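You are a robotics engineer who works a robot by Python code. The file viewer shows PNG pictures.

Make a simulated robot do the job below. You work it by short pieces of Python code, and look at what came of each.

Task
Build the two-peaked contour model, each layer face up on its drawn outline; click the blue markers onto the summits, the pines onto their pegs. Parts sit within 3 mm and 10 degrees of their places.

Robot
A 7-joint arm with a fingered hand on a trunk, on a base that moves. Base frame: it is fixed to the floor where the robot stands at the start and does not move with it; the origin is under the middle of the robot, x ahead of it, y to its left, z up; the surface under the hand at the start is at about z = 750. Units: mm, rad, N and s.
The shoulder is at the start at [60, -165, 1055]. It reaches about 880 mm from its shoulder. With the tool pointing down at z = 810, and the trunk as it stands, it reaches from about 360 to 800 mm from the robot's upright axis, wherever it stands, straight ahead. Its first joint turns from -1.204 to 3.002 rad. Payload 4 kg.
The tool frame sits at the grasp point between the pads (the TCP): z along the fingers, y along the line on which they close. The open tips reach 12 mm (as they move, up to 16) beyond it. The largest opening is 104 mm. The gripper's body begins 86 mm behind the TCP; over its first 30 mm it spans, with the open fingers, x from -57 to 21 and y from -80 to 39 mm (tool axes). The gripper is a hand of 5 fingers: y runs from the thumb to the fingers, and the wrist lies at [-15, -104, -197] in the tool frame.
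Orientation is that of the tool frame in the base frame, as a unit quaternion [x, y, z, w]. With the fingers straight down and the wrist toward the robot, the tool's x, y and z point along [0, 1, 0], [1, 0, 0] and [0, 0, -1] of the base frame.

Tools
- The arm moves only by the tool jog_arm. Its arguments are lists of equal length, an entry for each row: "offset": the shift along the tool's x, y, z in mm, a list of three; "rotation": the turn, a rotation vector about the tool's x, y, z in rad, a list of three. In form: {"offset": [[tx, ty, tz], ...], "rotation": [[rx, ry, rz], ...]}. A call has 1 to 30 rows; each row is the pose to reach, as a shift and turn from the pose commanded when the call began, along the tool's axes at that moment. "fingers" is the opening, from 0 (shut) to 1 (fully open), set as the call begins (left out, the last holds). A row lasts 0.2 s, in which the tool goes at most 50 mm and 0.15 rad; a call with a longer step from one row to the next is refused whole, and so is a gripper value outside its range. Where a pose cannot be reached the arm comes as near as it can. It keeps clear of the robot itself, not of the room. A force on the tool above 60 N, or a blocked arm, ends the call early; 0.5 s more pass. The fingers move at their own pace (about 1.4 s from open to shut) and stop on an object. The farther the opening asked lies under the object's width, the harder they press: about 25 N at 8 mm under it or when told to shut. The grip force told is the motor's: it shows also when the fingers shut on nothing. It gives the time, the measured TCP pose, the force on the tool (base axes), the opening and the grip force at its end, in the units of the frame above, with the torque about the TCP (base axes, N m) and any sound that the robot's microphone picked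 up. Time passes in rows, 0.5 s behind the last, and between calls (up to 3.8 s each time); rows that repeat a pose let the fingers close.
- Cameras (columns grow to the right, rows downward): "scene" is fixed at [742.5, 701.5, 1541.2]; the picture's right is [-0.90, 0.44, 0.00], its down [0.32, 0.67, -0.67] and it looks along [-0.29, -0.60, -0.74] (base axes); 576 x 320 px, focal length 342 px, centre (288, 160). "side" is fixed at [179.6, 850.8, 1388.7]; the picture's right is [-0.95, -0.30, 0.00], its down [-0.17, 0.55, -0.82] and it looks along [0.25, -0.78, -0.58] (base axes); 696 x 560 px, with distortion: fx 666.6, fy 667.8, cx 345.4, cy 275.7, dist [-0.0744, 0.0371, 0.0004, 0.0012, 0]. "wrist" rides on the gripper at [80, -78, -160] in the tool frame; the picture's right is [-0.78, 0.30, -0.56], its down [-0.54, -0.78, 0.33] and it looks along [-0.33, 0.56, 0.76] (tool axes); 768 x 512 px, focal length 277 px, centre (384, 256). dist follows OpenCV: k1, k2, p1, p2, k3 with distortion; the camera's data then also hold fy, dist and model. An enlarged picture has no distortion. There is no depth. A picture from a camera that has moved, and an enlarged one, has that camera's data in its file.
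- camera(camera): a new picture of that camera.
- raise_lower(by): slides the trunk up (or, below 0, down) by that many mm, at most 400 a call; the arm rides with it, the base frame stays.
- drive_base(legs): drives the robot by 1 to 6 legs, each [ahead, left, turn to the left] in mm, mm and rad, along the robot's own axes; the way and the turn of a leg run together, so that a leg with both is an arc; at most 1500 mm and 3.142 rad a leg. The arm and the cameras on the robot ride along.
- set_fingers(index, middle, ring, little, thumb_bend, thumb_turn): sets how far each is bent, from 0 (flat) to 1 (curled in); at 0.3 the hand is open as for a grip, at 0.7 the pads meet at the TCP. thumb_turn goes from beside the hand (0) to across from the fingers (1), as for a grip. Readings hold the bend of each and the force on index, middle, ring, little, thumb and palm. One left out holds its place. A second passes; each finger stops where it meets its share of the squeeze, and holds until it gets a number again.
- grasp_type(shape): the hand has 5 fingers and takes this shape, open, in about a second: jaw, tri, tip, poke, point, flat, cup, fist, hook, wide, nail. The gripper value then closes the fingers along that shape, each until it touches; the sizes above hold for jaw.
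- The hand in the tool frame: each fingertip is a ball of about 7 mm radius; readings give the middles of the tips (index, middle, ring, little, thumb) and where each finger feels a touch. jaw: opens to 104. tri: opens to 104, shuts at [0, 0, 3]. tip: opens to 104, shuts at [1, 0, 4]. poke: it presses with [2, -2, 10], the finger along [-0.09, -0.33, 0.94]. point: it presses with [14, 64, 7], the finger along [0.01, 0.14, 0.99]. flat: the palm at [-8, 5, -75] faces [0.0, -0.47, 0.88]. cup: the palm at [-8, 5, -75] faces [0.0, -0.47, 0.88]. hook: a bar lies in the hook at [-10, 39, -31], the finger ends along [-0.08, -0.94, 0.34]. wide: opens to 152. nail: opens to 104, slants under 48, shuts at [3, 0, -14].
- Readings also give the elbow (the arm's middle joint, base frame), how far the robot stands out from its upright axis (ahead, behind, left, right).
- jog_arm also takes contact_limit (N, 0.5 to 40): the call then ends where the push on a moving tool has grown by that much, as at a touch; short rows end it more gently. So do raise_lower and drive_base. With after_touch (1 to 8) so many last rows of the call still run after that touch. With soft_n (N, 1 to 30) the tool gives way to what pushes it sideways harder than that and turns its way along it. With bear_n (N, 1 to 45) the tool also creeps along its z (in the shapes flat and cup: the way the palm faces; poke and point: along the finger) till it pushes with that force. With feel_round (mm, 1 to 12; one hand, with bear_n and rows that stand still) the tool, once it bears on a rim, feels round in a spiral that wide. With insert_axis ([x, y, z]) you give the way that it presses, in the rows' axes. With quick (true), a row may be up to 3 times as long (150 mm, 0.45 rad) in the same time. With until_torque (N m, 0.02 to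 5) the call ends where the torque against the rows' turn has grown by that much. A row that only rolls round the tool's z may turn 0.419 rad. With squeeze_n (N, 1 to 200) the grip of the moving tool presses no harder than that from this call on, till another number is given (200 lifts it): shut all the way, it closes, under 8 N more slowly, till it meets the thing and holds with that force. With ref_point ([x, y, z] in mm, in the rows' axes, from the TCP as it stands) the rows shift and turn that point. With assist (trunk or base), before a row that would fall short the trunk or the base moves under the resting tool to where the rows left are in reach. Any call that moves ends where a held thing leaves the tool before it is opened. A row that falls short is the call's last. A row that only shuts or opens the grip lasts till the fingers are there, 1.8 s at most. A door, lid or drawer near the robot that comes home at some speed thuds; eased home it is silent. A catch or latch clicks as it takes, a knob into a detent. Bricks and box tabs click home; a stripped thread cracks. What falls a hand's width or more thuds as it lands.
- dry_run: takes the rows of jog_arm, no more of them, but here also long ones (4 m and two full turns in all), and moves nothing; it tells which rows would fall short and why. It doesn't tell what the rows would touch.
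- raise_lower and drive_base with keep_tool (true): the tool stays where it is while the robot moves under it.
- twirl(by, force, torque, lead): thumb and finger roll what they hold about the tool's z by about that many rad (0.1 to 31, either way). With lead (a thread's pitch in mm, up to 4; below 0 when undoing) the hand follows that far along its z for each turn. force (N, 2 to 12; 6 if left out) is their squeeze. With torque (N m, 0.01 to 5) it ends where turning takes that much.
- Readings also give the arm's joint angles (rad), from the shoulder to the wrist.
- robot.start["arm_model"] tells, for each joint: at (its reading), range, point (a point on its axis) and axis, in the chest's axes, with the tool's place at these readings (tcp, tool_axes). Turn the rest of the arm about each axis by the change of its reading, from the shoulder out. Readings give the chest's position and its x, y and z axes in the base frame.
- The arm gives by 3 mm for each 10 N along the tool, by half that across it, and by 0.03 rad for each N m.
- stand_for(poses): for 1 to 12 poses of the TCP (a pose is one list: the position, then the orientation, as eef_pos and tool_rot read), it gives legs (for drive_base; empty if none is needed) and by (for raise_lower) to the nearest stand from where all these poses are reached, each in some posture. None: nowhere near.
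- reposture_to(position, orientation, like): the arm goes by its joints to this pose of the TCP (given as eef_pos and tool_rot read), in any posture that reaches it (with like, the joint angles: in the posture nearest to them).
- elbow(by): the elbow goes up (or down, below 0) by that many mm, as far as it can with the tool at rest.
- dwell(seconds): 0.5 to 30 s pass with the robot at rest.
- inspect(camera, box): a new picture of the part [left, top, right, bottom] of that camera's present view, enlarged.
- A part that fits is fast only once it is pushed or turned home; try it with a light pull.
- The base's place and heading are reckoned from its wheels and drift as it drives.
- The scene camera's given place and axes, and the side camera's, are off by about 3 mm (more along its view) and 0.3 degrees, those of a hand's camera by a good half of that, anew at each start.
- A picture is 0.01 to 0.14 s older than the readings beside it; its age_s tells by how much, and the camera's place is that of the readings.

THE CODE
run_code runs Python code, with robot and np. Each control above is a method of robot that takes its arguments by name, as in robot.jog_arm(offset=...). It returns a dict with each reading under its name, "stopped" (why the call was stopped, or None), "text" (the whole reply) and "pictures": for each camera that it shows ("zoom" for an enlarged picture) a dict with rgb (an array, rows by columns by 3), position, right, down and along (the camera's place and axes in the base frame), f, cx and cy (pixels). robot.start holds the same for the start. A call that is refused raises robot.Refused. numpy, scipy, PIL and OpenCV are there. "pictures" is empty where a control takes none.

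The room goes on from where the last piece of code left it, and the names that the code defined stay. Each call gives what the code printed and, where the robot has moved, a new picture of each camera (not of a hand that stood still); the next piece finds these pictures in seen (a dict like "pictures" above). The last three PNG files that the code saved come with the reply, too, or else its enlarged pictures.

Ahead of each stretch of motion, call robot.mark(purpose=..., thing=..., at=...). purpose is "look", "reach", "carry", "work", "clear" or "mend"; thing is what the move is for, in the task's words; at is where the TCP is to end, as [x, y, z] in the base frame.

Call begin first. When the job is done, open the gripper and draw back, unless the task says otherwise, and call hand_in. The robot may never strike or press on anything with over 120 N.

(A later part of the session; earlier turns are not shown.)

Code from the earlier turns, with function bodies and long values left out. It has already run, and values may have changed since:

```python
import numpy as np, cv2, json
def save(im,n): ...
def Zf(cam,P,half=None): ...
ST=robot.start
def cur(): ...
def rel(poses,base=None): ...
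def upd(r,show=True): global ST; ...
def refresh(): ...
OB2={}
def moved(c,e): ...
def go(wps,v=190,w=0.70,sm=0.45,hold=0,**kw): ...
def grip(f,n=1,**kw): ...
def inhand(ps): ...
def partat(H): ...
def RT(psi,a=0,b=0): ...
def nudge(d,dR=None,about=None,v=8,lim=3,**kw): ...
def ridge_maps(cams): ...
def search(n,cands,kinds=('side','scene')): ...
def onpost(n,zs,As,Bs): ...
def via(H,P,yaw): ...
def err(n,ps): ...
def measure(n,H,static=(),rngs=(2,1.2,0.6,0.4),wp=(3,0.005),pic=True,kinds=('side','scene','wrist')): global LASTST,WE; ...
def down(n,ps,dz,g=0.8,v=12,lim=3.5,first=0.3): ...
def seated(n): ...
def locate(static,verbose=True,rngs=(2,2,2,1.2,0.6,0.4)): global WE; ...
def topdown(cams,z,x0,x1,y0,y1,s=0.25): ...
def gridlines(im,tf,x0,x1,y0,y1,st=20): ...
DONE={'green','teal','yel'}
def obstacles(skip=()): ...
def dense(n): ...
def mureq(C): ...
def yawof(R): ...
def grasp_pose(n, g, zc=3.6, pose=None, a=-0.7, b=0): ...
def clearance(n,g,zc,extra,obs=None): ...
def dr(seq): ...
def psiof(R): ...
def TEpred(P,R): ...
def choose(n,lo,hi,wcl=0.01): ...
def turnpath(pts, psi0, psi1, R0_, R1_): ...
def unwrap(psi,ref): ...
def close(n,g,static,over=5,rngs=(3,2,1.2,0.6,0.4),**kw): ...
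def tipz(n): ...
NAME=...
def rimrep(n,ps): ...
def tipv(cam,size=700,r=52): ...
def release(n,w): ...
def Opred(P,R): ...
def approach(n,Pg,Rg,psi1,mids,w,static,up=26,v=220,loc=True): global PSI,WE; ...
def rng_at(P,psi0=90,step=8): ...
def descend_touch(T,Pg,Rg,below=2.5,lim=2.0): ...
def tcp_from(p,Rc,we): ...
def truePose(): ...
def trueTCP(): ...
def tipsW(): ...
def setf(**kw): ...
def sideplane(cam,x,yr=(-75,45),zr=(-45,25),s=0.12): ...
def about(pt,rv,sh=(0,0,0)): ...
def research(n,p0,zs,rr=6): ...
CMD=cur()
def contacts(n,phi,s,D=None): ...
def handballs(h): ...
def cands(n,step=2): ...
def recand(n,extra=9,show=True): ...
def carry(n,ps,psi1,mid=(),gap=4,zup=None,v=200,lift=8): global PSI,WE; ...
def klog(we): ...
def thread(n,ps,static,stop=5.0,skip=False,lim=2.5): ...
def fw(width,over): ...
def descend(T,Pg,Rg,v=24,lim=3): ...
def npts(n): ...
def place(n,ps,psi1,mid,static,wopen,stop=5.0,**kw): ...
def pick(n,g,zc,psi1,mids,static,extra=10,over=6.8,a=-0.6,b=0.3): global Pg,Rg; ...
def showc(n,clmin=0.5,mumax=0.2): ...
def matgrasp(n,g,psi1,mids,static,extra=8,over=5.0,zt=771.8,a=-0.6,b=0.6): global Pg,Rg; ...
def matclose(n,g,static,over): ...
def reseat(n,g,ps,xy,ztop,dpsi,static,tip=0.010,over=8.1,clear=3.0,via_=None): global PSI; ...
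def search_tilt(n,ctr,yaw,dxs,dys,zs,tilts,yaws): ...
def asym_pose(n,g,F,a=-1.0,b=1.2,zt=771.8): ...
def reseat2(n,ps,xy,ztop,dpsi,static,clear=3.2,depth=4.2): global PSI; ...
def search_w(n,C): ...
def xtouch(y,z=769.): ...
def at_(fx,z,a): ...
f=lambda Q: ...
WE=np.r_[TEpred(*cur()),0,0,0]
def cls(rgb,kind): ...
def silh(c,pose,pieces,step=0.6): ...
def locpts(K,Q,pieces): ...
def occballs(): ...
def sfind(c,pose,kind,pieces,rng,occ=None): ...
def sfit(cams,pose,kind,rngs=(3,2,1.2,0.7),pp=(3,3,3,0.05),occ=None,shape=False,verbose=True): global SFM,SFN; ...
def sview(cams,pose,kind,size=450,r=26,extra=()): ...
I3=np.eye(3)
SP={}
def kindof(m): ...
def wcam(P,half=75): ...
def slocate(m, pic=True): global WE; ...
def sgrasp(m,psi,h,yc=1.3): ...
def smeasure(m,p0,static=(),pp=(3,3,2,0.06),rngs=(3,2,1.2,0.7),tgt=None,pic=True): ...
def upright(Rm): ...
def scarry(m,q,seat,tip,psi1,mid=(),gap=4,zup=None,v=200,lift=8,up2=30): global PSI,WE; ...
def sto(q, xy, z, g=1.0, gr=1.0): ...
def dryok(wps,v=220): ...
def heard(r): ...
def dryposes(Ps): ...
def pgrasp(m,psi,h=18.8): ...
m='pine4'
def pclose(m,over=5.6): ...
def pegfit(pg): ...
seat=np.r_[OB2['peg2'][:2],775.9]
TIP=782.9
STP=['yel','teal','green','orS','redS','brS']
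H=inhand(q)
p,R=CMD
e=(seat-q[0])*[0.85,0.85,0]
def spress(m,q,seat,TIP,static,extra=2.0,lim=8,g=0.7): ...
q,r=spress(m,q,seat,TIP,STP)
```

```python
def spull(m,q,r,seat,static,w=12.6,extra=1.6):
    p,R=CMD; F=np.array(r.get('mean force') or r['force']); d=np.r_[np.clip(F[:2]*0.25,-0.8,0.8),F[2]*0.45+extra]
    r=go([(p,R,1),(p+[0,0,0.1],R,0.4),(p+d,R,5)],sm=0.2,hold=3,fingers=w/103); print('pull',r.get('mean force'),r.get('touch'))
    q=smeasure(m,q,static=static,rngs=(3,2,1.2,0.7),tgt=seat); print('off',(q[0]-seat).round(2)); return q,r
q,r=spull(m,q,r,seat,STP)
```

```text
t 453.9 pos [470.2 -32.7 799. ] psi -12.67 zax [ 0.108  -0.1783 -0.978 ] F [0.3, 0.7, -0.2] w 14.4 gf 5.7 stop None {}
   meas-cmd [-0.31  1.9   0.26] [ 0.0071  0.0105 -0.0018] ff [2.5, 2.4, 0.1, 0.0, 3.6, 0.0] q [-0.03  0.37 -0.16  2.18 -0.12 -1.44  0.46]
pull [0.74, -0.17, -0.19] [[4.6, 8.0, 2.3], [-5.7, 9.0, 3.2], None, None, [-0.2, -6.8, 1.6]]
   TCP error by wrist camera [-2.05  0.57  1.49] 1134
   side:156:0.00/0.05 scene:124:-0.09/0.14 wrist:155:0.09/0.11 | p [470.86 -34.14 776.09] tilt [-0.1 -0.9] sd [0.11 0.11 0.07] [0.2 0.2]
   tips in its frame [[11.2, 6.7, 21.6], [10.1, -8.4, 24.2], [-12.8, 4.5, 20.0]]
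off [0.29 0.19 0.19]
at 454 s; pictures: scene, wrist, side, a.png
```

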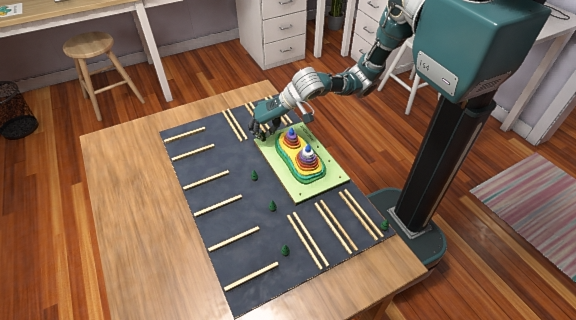

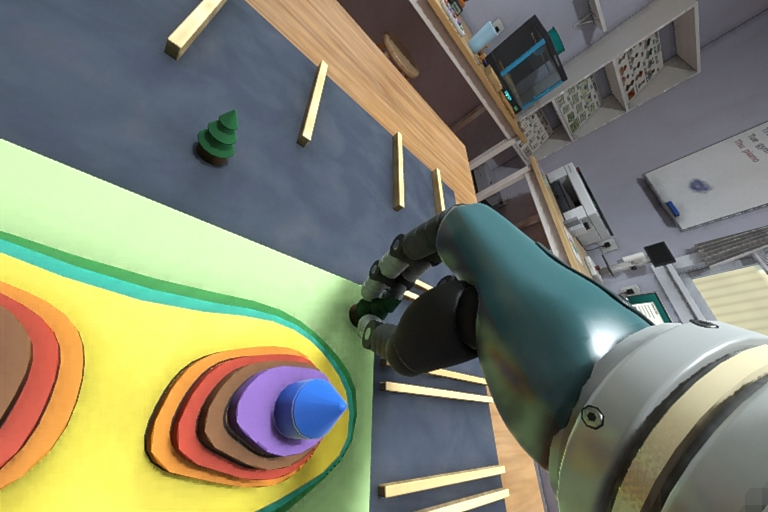

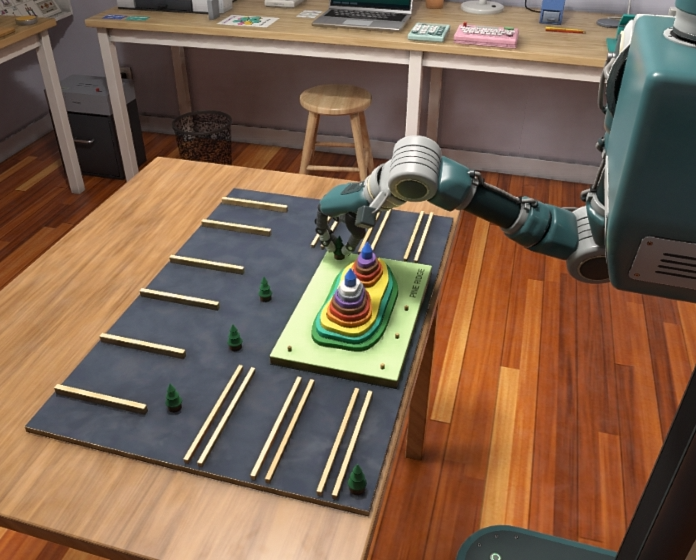

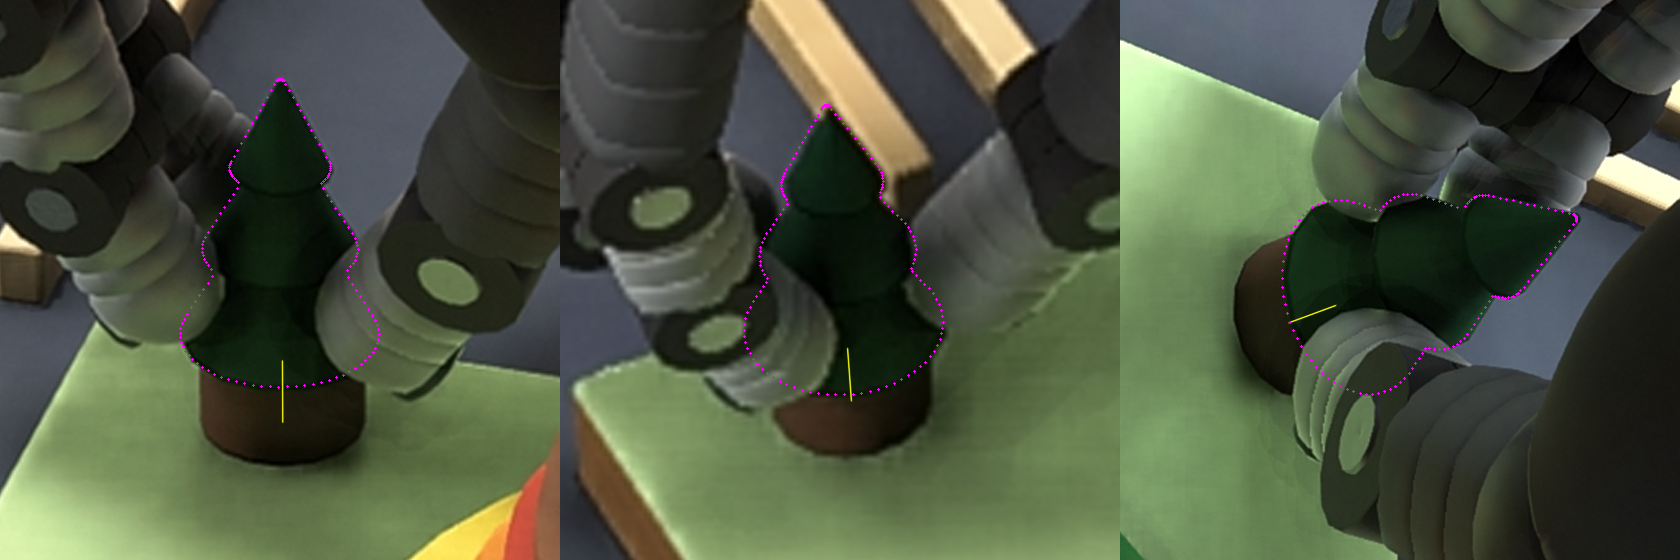

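```python
p,R=CMD
r=go([(p+[0,0,0.65],R,3)],sm=0.1,hold=3); print('pull',r.get('mean force'),r.get('touch'))
q=smeasure(m,q,static=STP,rngs=(3,2,1.2,0.7),tgt=seat,pic=False); print('off',(q[0]-seat).round(2))
print({k:v for k,v in ST.items() if k not in('text','pictures')})
```

```text
t 455.4 pos [470.3 -32.5 799.5] psi -12.67 zax [ 0.108  -0.1783 -0.978 ] F [0.2, 1.0, 0.1] w 12.5 gf 3.0 stop None {}
   meas-cmd [-0.21  2.1   0.11] [ 0.0071  0.0105 -0.0018] ff [1.4, 1.2, 0.0, 0.1, 1.5, 0.1] q [-0.03  0.37 -0.16  2.18 -0.12 -1.44  0.46]
pull [0.32, 0.69, 0.14] [[4.5, 8.5, 1.8], [-6.1, 8.8, 4.2], None, None, [-1.1, -7.1, 2.7]]
   TCP error by wrist camera [-2.04  0.58  1.47] 1120
   side:158:0.00/0.05 scene:133:-0.09/0.13 wrist:159:0.06/0.09 | p [470.88 -34.02 776.1 ] tilt [-0.1 -1.1] sd [0.11 0.11 0.06] [0.2 0.2]
   tips in its frame [[10.9, 7.6, 21.4], [10.2, -9.3, 23.8], [-14.3, 5.2, 20.0]]
off [0.31 0.31 0.2 ]
{'stopped': None, 'time_s': 455.4, 'eef_pos': [470.3, -32.5, 799.5], 'tool_rot': [0.78, 0.617, -0.013, 0.104], 'force': [0.2, 1.0, 0.1], 'mean force': [0.32, 0.69, 0.14], 'torque': [0.03, 0.0, 0.01], 'width': 12.5, 'gripper_force': 3.0, 'shape': 'tri', 'bend': [0.67, 0.65, 1.0, 1.0, 0.65, 1.0], 'finger forces': [1.4, 1.2, 0.0, 0.1, 1.5, 0.1], 'fingertips': [[8.2, 10.8, 3.5], [-8.5, 14.1, 4.6], [-25.3, -6.0, -61.9], [-35.3, -7.3, -68.8], [0.1, -13.2, 2.3]], 'touch': [[4.5, 8.5, 1.8], [-6.1, 8.8, 4.2], None, None, [-1.1, -7.1, 2.7]], 'joint angles': [-0.026, 0.374, -0.164, 2.185, -0.124, -1.436, 0.464], 'elbow': [69.9, -88.4, 841.8], "joints allow a turn about the tool's z of": [1.571, -4.363], 'trunk travel left (down, up)': [-659.0, 251.0], 'robot x, y, heading': [-1.5, 200.7, -0.004], 'stands out': [520.0, 240.0, 240.0, 355.0], 'chest position': [1.2, 192.7, 1163.4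], 'chest axes': [[1.0, -0.0012, -0.0013], [0.0012, 1.0, 0.0021], [0.0013, -0.0021, 1.0]]}
at 455 s; pictures: scene, wrist, side, 2841_zoom.png, 2842_zoom.png, 2843_zoom.png
```

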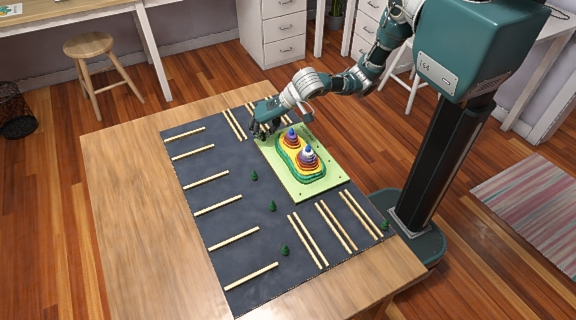

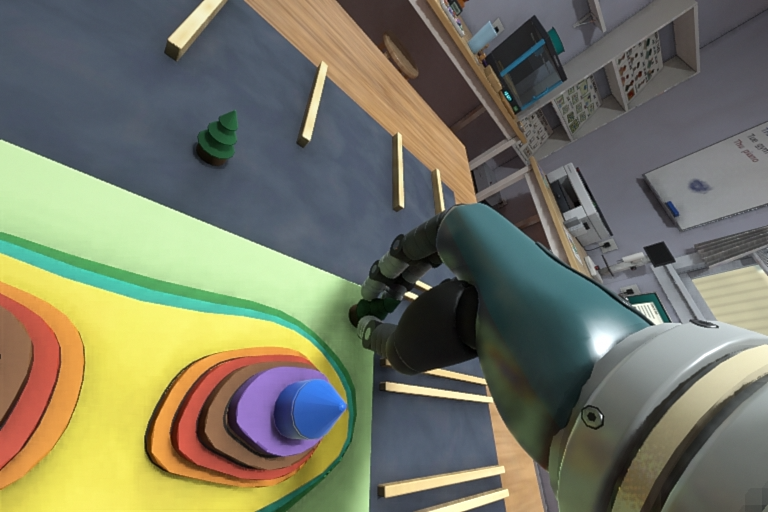

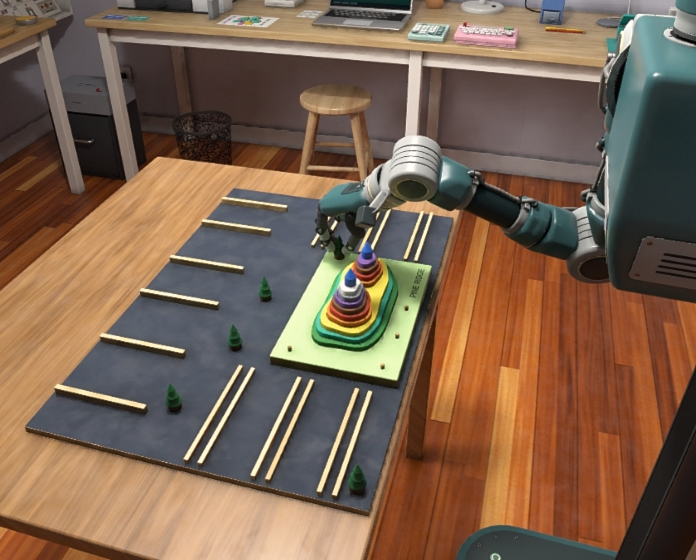

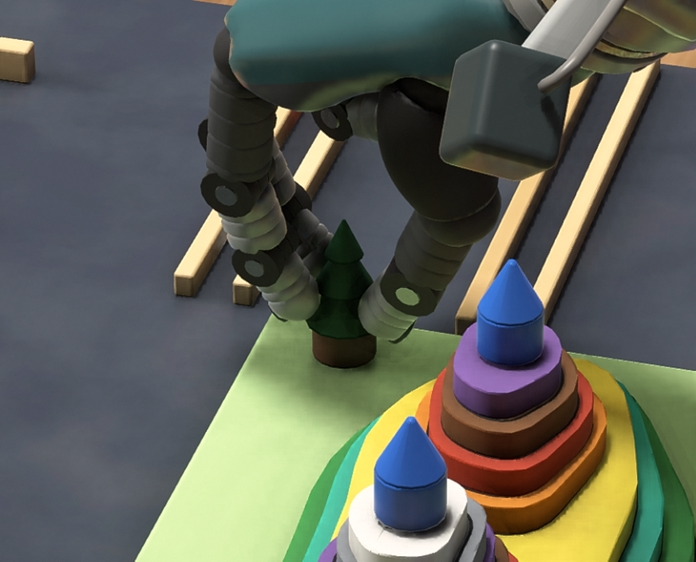

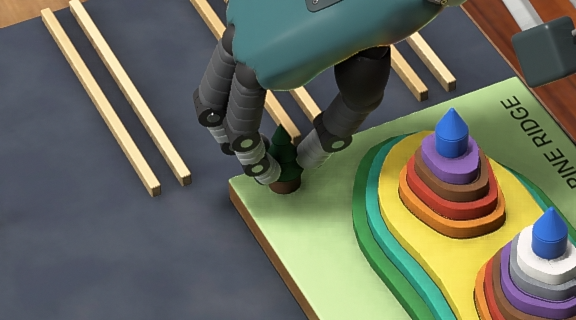

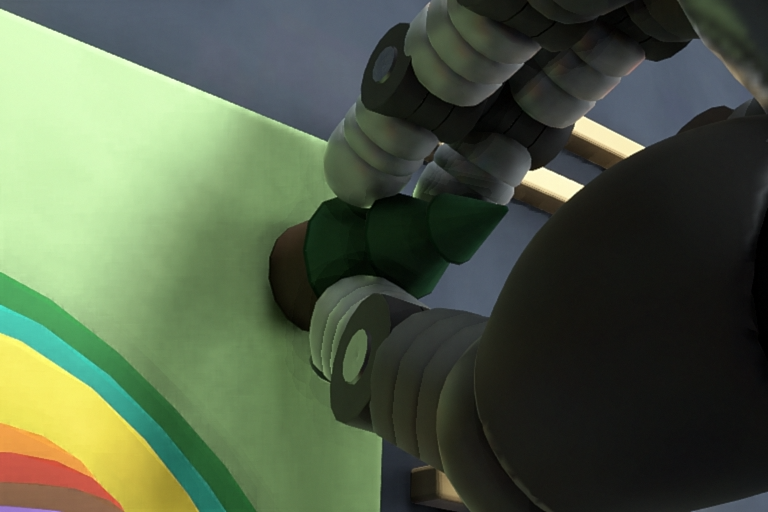

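```python
DONE.add(m); SP[m]=q
def tour(dz,psis):
    a,b,c,d=psis; R_=lambda s,t=-2.3,u=0:RT(s,t,u)
    W=[((470,-32,799+dz),R_(-12)),((552,90,830),R_(-12)),((552,90,782),R_(-12)),((520,80,870),R_(-12)),((400,76,885),R_(a)),((335,72,860),R_(a)),((331,70,799),R_(a)),((333,72,850),R_(a)),
       ((380,190,890),R_(a)),((548,210,830),R_(-10)),((548,210,782),R_(-10)),((400,200,865),R_(b)),((330,140,850),R_(b)),((328,137,799),R_(b)),((328,140,850),R_(b)),
       ((312,390,830),R_(c)),((312,390,782),R_(c)),((330,210,830),R_(c)),((332,204,799),R_(c)),((335,210,850),R_(c)),((572,342,830),R_(d)),((572,342,782),R_(d)),((464,209,830),R_(d)),((464,209,799),R_(d))]
    off,rot=rel([(np.array(P,float)-[0,0,dz],R) for P,R in W],CMD)
    tot=0; keep=0; prev=np.zeros(3)
    for o in off:
        tot+=np.linalg.norm(o-prev); prev=o
        if tot<3900: keep+=1
    t=robot.dry_run(offset=np.array(off)[:keep].tolist(),rotation=np.array(rot)[:keep].tolist())['text'].split('\n')[0]; print(dz,psis,keep,t[:230])
for dz in (60,100,140,180):
    for psis in [(-15,-15,-10,-5),(-30,-25,-10,-5)]: tour(dz,psis)
```

```text
Traceback (most recent call last):
  File "code202", line 14, in <module>
    for psis in [(-15,-15,-10,-5),(-30,-25,-10,-5)]: tour(dz,psis)
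                                                     ~~~~^^^^^^^^^
  File "code202", line 10, in tour
    tot+=np.linalg.norm(o-prev); prev=o
                        ~^~~~~
TypeError: unsupported operand type(s) for -: 'list' and 'list'
at 455 s; pictures: none, as the robot has not moved
```

```python
_rel=rel
def rel(*a,**k):
    o,r_=_rel(*a,**k); return np.array(o),np.array(r_)
for dz in (60,100,140,180):
    for psis in [(-15,-15,-10,-5),(-30,-25,-10,-5)]: tour(dz,psis)
```

```text
60 (-15, -15, -10, -5) 24 every row is in reach
60 (-30, -25, -10, -5) 24 every row is in reach
100 (-15, -15, -10, -5) 24 every row is in reach
100 (-30, -25, -10, -5) 24 every row is in reach
140 (-15, -15, -10, -5) 24 every row is in reach
140 (-30, -25, -10, -5) 24 every row is in reach
180 (-15, -15, -10, -5) 24 every row is in reach
180 (-30, -25, -10, -5) 24 every row is in reach
at 455 s; pictures: scene, wrist, side
```

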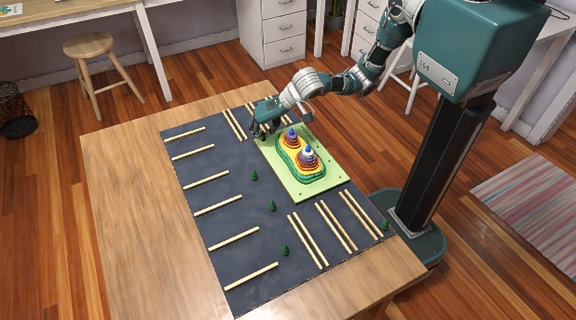

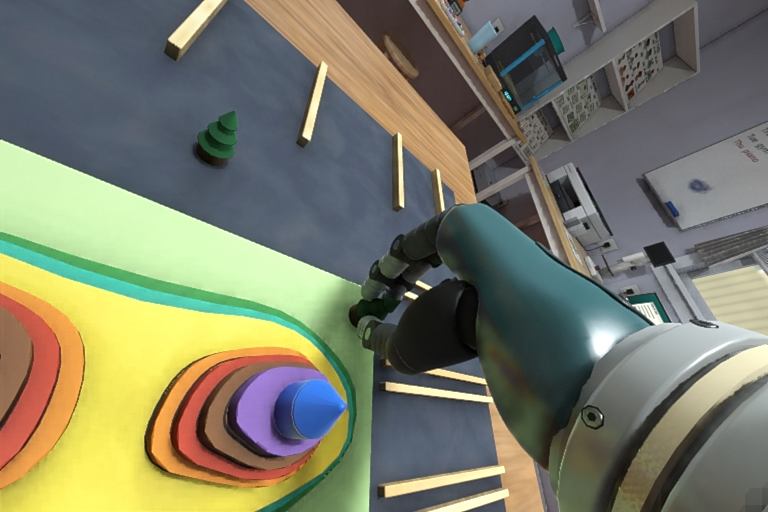

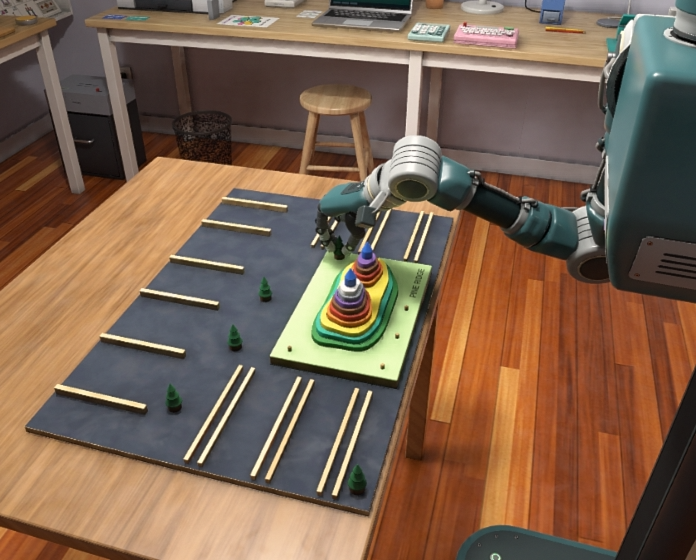

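```python
robot.mark(purpose='clear',thing='pine',at=(CMD[0]+[0,0,80]).tolist())
grip(fw(24,0))
r=robot.raise_lower(by=80); upd(r,True); print(heard(r)); CMD=cur(); refresh()
m='pine3'; Pg,Rg=pgrasp(m,-12); p=CMD[0]
T=approach(m,Pg,Rg,-12,[(p+0.45*(Pg-p)*[1,1,0]+[0,0,-12],0.5)],23,[],up=28,loc=False)
T=slocate(m); print('to go',Pg-T,ST['elbow'])
```

```text
t 457.0 pos [470.2 -32.8 799.4] psi -12.67 zax [ 0.108  -0.1783 -0.978 ] F [0.9, 0.9, -0.2] w 22.2 gf 0.1 stop None {}
   meas-cmd [-0.31  1.8   0.01] [ 0.0071  0.0105 -0.0018] ff [0.0, 0.0, 0.0, 0.1, 0.1, 0.0] q [-0.03  0.37 -0.16  2.18 -0.12 -1.44  0.46]
   tips [[10.1, 17.9, 4.4], [-9.0, 17.6, 4.1], [-24.6, -6.7, -56.4], [-35.9, -9.6, -63.5], [0.6, -19.0, 3.0]]
t 458.5 pos [470.3 -33.9 878. ] psi -12.67 zax [ 0.108  -0.1783 -0.978 ] F [0.2, 0.0, 0.4] w 22.3 gf 0.1 stop None {}

t 460.2 pos [554.1  89.1 807.2] psi -12.01 zax [ 0.0423 -0.0172 -0.999 ] F [-0.2, -0.5, 1.6] w 22.4 gf 0.0 stop None {}
   meas-cmd [ 0.36  0.48 -1.02] [-0.0089 -0.003  -0.0005] ff [0.0, 0.1, 0.0, 0.0, 0.1, 0.0] q [ 0.25  0.22 -0.44  1.74 -0.12 -1.32  0.68]
   to go [ -1.4    0.14 -26.44] [[10.1, 17.9, 4.4], [-9.0, 17.6, 4.1], [-24.6, -6.7, -56.4], [-35.8, -8.9, -62.0], [0.6, -19.0, 3.0]]
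   wrist:176:0.02/0.11 | p [550.72  91.12 760.17] tilt [ 0.1 -0. ] sd [0.11 0.15 0.28] [0.1 0.1]
   wrist shift [ 1.42 -0.71 -0.28] 176
to go [ -2.00509239   0.62656112 -26.52528185] [158.8, -38.9, 923.7]
at 460 s; pictures: scene, wrist, side, a.png
```

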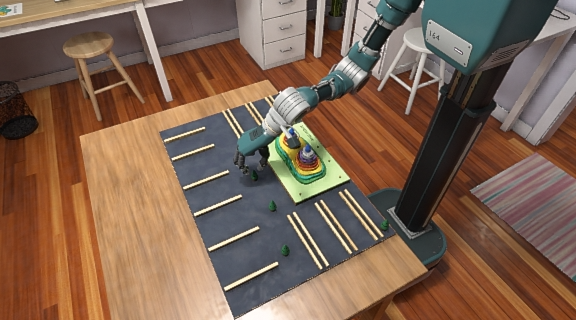

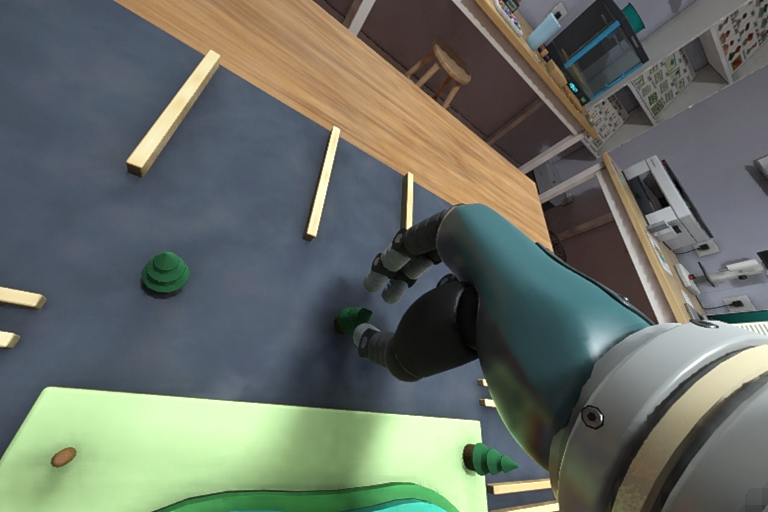

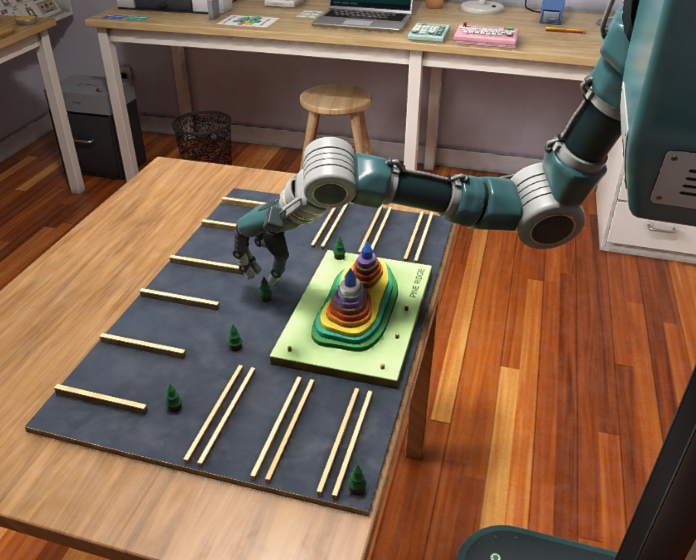

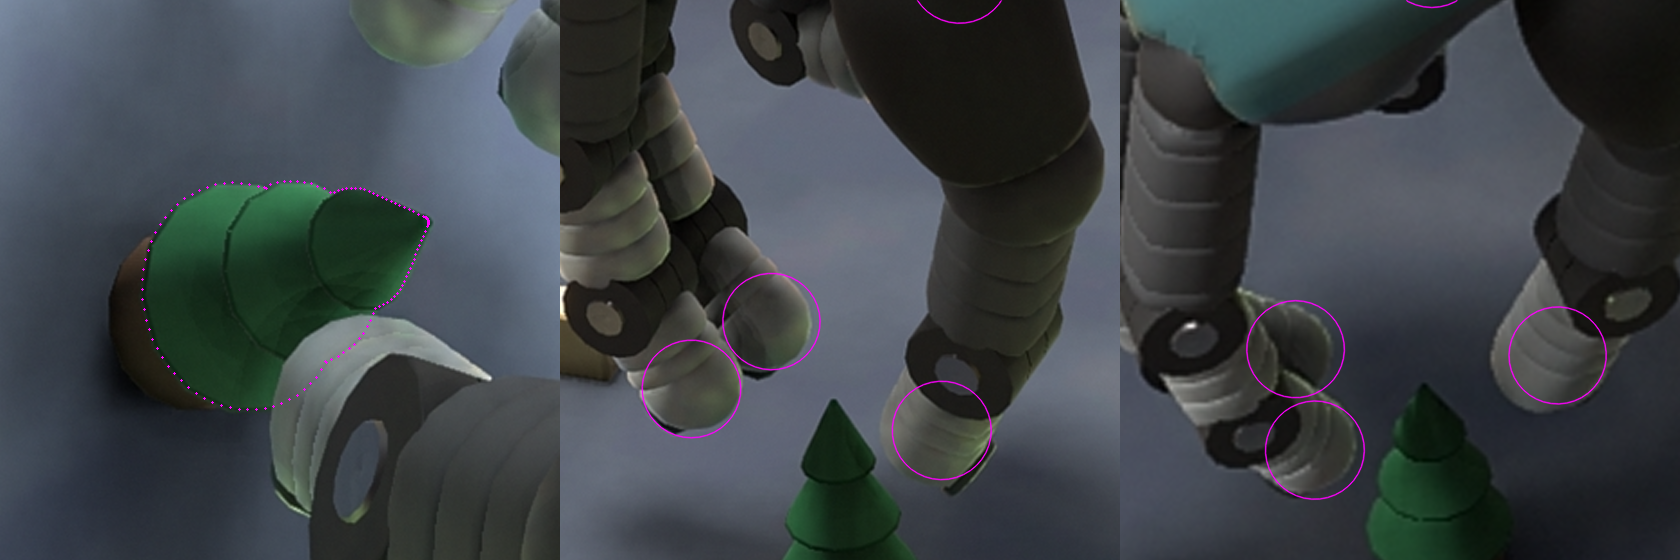

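```python
def pgrasp(m,psi,h=18.6):
    R=RT(psi,-2.3,0.8); return SP[m][0]+[0,0,h]-R@np.array([0,2.1,3.3]),R
Pg,Rg=pgrasp(m,-12)
q=pclose(m,over=4.8)
```

```text
t 462.3 pos [551.3  90.6 781.2] psi -12.04 zax [ 0.0437  0.0096 -0.999 ] F [0.2, 1.7, 0.0] w 22.4 gf 0.2 stop None {}
   meas-cmd [ 0.36  1.23 -0.27] [-0.0052 -0.0025 -0.003 ] ff [0.1, 0.1, 0.0, 0.1, 0.0, 0.0] q [ 0.22  0.22 -0.43  1.69 -0.12 -1.24  0.69]
   wrist:179:0.02/0.09 | p [550.54  90.97 760.27] tilt [ 0.1 -0.1] sd [0.12 0.15 0.26] [0.1 0.1]
   wrist shift [ 1.59 -0.56 -0.38] 179
left [-0.4371538  -0.42989087 -0.88774817]
t 464.1 pos [551.4  90.2 781.6] psi -12.04 zax [ 0.0437  0.0096 -0.999 ] F [0.5, -0.2, 0.0] w 11.4 gf 11.9 stop None {}
   meas-cmd [0.46 0.83 1.02] [-0.0052 -0.0025 -0.003 ] ff [5.1, 7.6, 0.1, 0.1, 10.5, 0.0] q [ 0.22  0.22 -0.43  1.69 -0.12 -1.24  0.69]
[[9.7, 10.7, 2.8], [-8.8, 13.3, 4.1]] [0.6, -11.5, 1.3] [[5.2, 9.2, 2.0], [-5.0, 10.3, 9.2], None, None, [1.2, -6.2, 4.6]]
   side:146:0.07/0.09 scene:106:0.02/0.12 wrist:144:-0.01/0.07 | p [551.41  93.46 761.29] tilt [ 3.8 -8.7] sd [0.13 0.12 0.07] [0.2 0.2]
   tips in its frame [[10.3, 7.6, 19.2], [9.0, -11.1, 20.5], [-13.3, 3.3, 18.7]]
at 464 s; pictures: scene, wrist, side, a.png
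```

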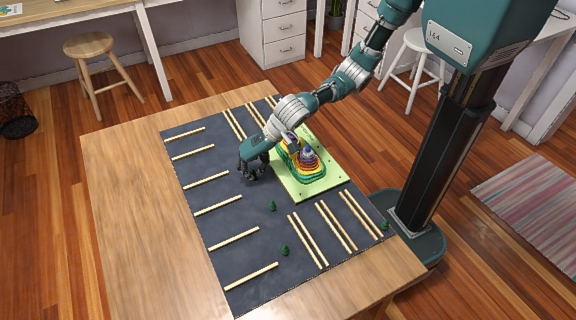

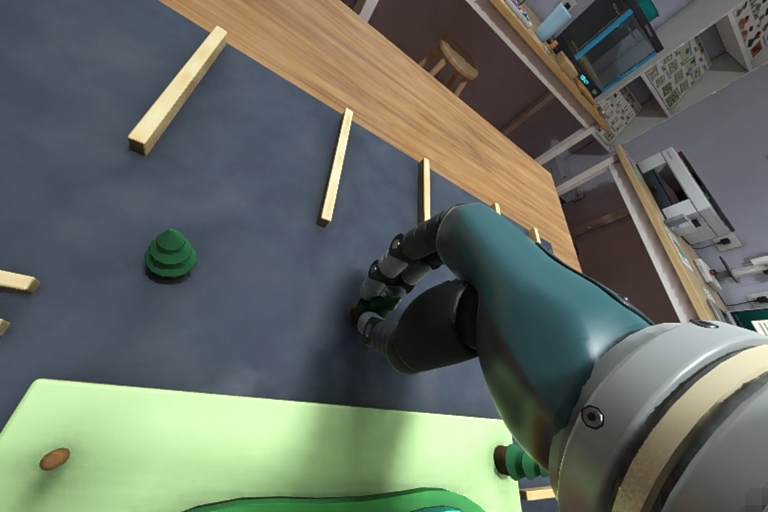

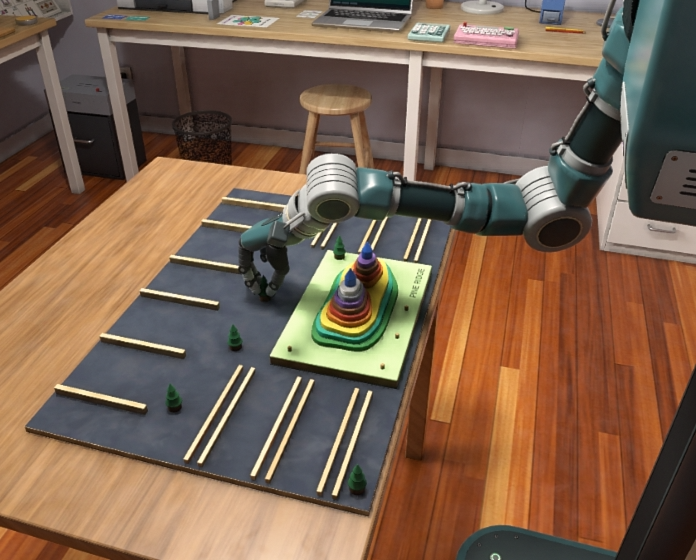

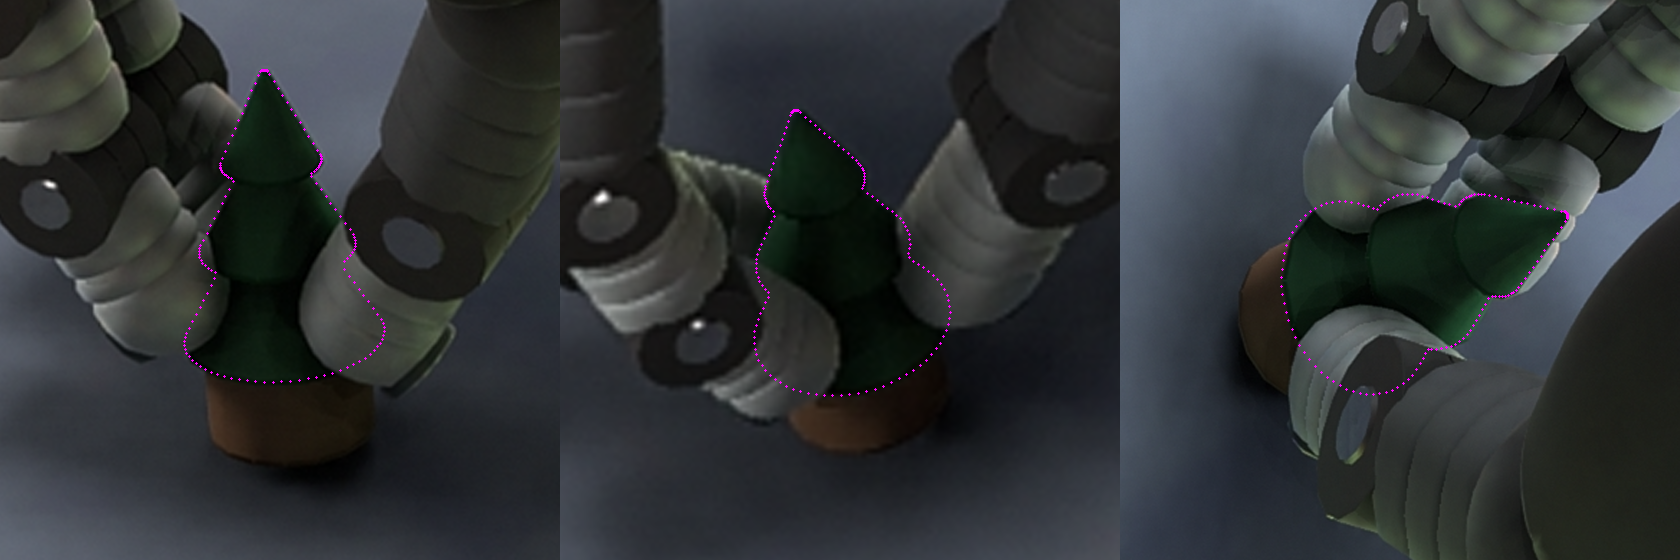

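```python
for pg in ['peg5','peg4','peg3','peg1']: pegfit(pg)
def salign(m,q,seat,TIP,static,tol=0.55,tries=3):
    for k in range(tries):
        e=(seat-q[0])[:2]; gap=q[0][2]-TIP; tl=np.degrees(np.hypot(*q[1][:2,2]))
        if np.linalg.norm(e)<tol and gap<2.4 and tl<4.5: return q,True
        H=inhand(q); gr=1.0 if tl>3 else 0.0; z=TIP+1.4; g=1.0 if k==0 else 0.85
        w_=([(*sto(q,seat[:2],max(z,q[0][2]-2),g,gr),6)] if gap>3.5 else [])+[(*sto(q,seat[:2],z,g,gr),6 if gap>3 else 3)]
        r=go(w_,w=0.1,sm=0.3,contact_limit=2.5)
        q=smeasure(m,partat(H),static=static,rngs=(3,2,1.2,0.7),tgt=seat); print('off',(q[0]-seat).round(2))
    return q,np.linalg.norm((seat-q[0])[:2])<tol+0.2
seat=np.r_[OB2['peg5'][:2],775.9]
q0=scarry(m,q,seat,TIP,-20,mid=[((510,82,868),0.25),((400,76,884),0.7),((352,73,868),0.9)],gap=5.5,up2=32,zup=838)
STP=['yel','teal','green','orL','redL','orS','redS']
q=smeasure(m,q0,static=STP,rngs=(5,4,3,2,1.2,0.7),pp=(3,3,2,0.1),tgt=seat); print('off',(q[0]-seat).round(2))
```

```text
peg5 [330.98  70.39 782.41] (array([330.89524684,  70.54385216, 782.41239691]), [(np.float64(5.8), np.float64(0.01)), (np.float64(5.72), np.float64(0.02))], array([-0., -0.]))
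peg4 [328.52 137.34 782.33] (array([328.44367635, 137.48076364, 782.32987522]), [(np.float64(5.75), np.float64(0.05)), (np.float64(5.9), np.float64(0.17))], array([0., 0.]))
peg3 [332.06 204.25 782.5 ] (array([331.97864055, 204.47303486, 782.50120846]), [(np.float64(5.8), np.float64(0.17)), (np.float64(5.92), np.float64(0.32))], array([0., 0.]))
peg1 [463.81 209.16 782.89] (array([463.7739193 , 209.18638718, 782.89210682]), [(np.float64(5.8), np.float64(0.02)), (np.float64(5.75), np.float64(0.02))], array([0., 0.]))
t 467.6 pos [331.3  70.4 808.7] psi -19.23 zax [ 0.0881 -0.1597 -0.9832] F [0.2, 0.0, -0.1] w 10.1 gf 12.2 stop None {}
   meas-cmd [ 0.17  1.52 -0.62] [-0.0018  0.0013  0.0031] ff [3.4, 7.0, 0.1, 0.0, 9.1, 0.0] q [-0.32  0.39 -0.62  2.29 -0.62 -1.49  0.98]
[[9.7, 10.7, 2.8], [-10.0, 12.1, 4.0]] [0.6, -11.5, 1.3] [[4.4, 7.2, 2.5], [-5.9, 9.0, 7.1], None, None, [-0.1, -5.6, 3.9]]
   TCP error by wrist camera [ 0.01 -0.29 -0.96] 1642
   side:143:0.06/0.07 scene:118:-0.15/0.23 wrist:118:-0.34/0.47 | p [332.61  70.34 788.26] tilt [-2.1 -1.7] sd [0.14 0.16 0.07] [0.3 0.2]
   tips in its frame [[10.8, 7.7, 18.2], [8.2, -11.7, 20.4], [-12.8, 3.5, 18.3]]
off [ 1.63 -0.06 12.36]
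at 468 s; pictures: scene, wrist, side, a.png
```

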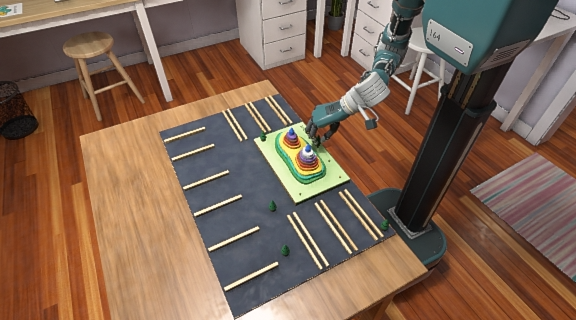

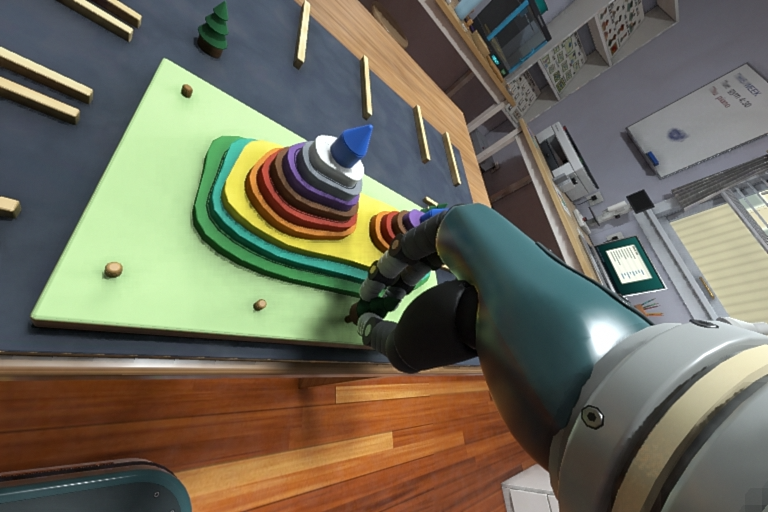

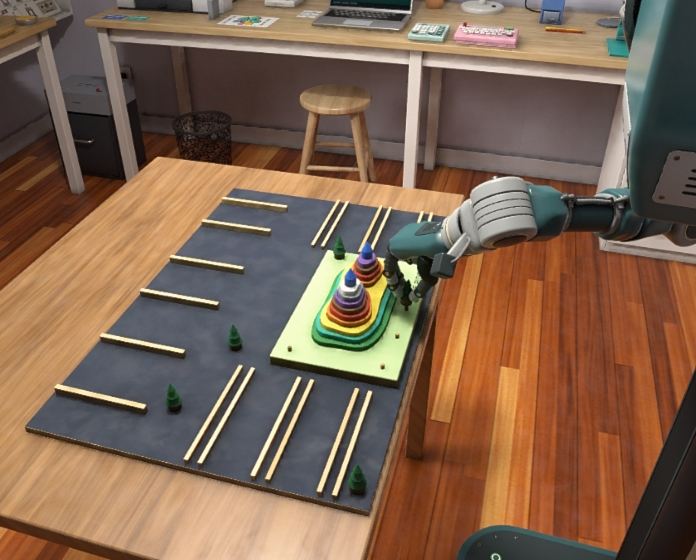

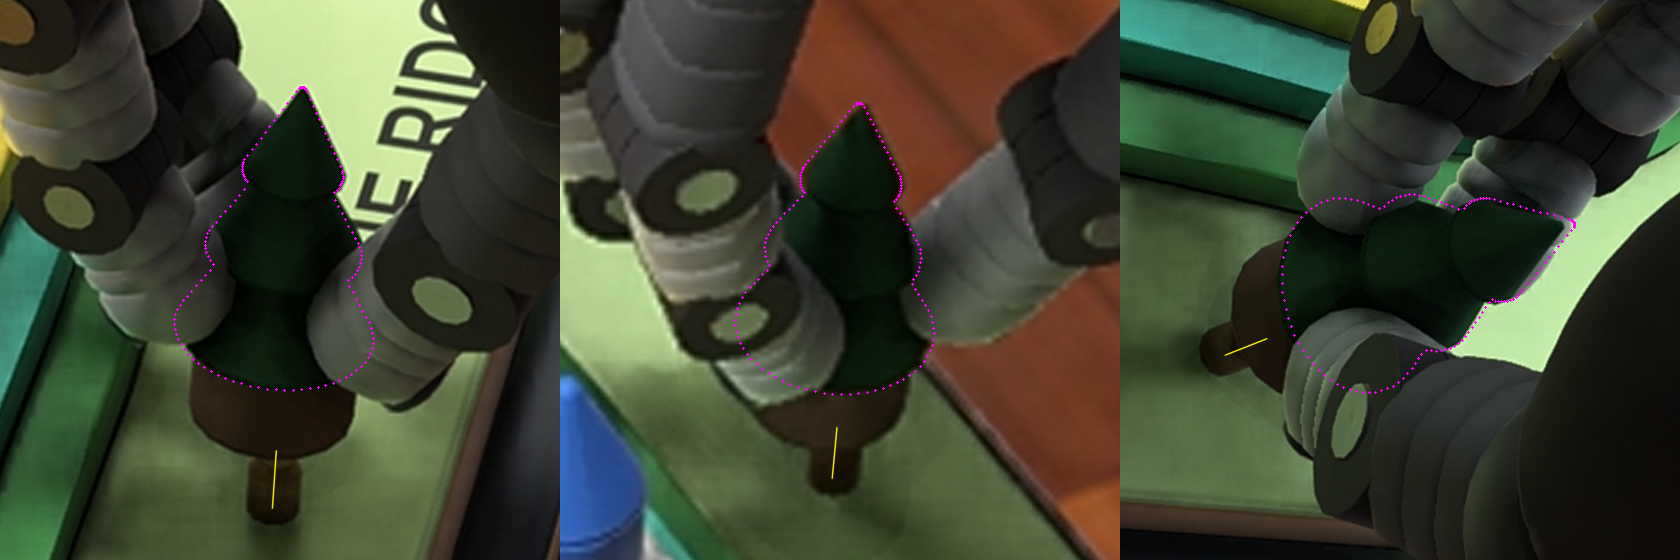

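```python
def smeasure(m,p0,static=(),pp=(3,3,2,0.06),rngs=(3,2,1.2,0.7),tgt=None,pic=True):
    global WE
    k=kindof(m); refresh()
    if static: locate(static,verbose=False)
    ctr=p0[0]+p0[1][:,2]*(10 if k=='mk' else 18)
    cams=[('side',Zf('side',ctr)),('scene',Zf('scene',ctr)),('wrist',wcam(ctr,85))]; occ=occballs()
    q=sfit(cams,p0,k,rngs=rngs,pp=pp,occ=occ)
    q2=sfit(cams[:2],q,k,rngs=(1.2,0.7),pp=(2,2,2,0.05),occ=occ); ns={a[0]:len(a[2]) for a in SFM}
    if ns.get('side',0)>80 and ns.get('scene',0)>60:
        # shift the wrist view onto the still cameras' answer; it then only helps with the lean
        for it in range(2):
            qw=sfit(cams[2:],q2,k,rngs=(2,1.2,0.7),pp=(1.5,1.5,1.5,0.001),occ=occ,verbose=False)
            d=(q2[0]-qw[0])*0.85; cams[2]=('wrist',moved(cams[2][1],np.r_[d,0,0,0])); 
            q2=sfit(cams,q2,k,rngs=(1.2,0.7),pp=(2,2,2,0.05),occ=occ,verbose=(it==1))
            if it==0: print('   wrist view shifted',d.round(2))
        q=q2
    if pic:
        ex=[np.array([tgt,tgt+[0,0,8]])] if tgt is not None else []
        save(np.hstack(sview(cams,q,k,560,30,ex)),'a.png')
    print('   tips in its frame',((tipsW()-q[0])@q[1])[[0,1,4]].round(1).tolist())
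    return q
seat[:2]=(330.92,70.5)
q=smeasure(m,q,static=STP,tgt=seat); print('off',(q[0]-seat).round(2))
q,ok=salign(m,q,seat,TIP,STP); print(ok)
```

```text
TCP error by wrist camera [-0.   -0.28 -0.96] 1627
   side:141:0.05/0.07 scene:118:-0.18/0.27 wrist:120:-0.32/0.45 | p [332.63  70.37 788.29] tilt [-2.1 -1.8] sd [0.14 0.17 0.07] [0.3 0.2]
   side:142:0.05/0.07 scene:115:-0.07/0.14 | p [332.42  69.45 788.17] tilt [-1.8 -0.7] sd [0.13 0.17 0.08] [0.3 0.2]
   wrist view shifted [-0.1  -0.32  0.96]
   side:144:0.07/0.08 scene:115:-0.08/0.13 wrist:138:-0.01/0.07 | p [332.42  69.43 788.2 ] tilt [-1.8 -0.5] sd [0.11 0.11 0.07] [0.2 0.2]
   tips in its frame [[10.9, 8.3, 18.4], [8.2, -11.3, 20.2], [-12.8, 4.0, 18.4]]
off [ 1.5  -1.07 12.3 ]
t 469.2 pos [329.   70.6 804.7] psi -19.22 zax [ 0.0892 -0.1613 -0.9829] F [-1.1, -0.3, -0.2] w 9.6 gf 6.9 stop None {}
   meas-cmd [-0.63  0.65 -0.72] [-0.0034  0.0001  0.0031] ff [4.2, 6.8, 0.0, 0.0, 6.9, 0.0] q [-0.33  0.39 -0.62  2.28 -0.63 -1.48  0.99]
   TCP error by wrist camera [0.29 0.26 0.69] 1644
   side:140:0.09/0.13 scene:122:-0.06/0.16 wrist:141:-0.05/0.11 | p [331.04  70.51 783.56] tilt [-3.6 -0.8] sd [0.12 0.13 0.07] [0.2 0.2]
   side:141:0.07/0.08 scene:125:-0.09/0.13 | p [331.12  70.66 783.85] tilt [-3.6 -1. ] sd [0.14 0.16 0.09] [0.3 0.2]
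   wrist view shifted [ 0.17 -0.06  0.34]
   side:143:0.08/0.09 scene:127:-0.11/0.15 wrist:145:-0.01/0.03 | p [330.96  70.64 783.8 ] tilt [-3.3 -1. ] sd [0.1  0.1  0.07] [0.2 0.2]
   tips in its frame [[10.7, 5.8, 19.4], [7.8, -10.7, 20.0], [-12.9, 2.6, 17.9]]
off [0.04 0.14 7.9 ]
True
at 469 s; pictures: scene, wrist, side, a.png
```

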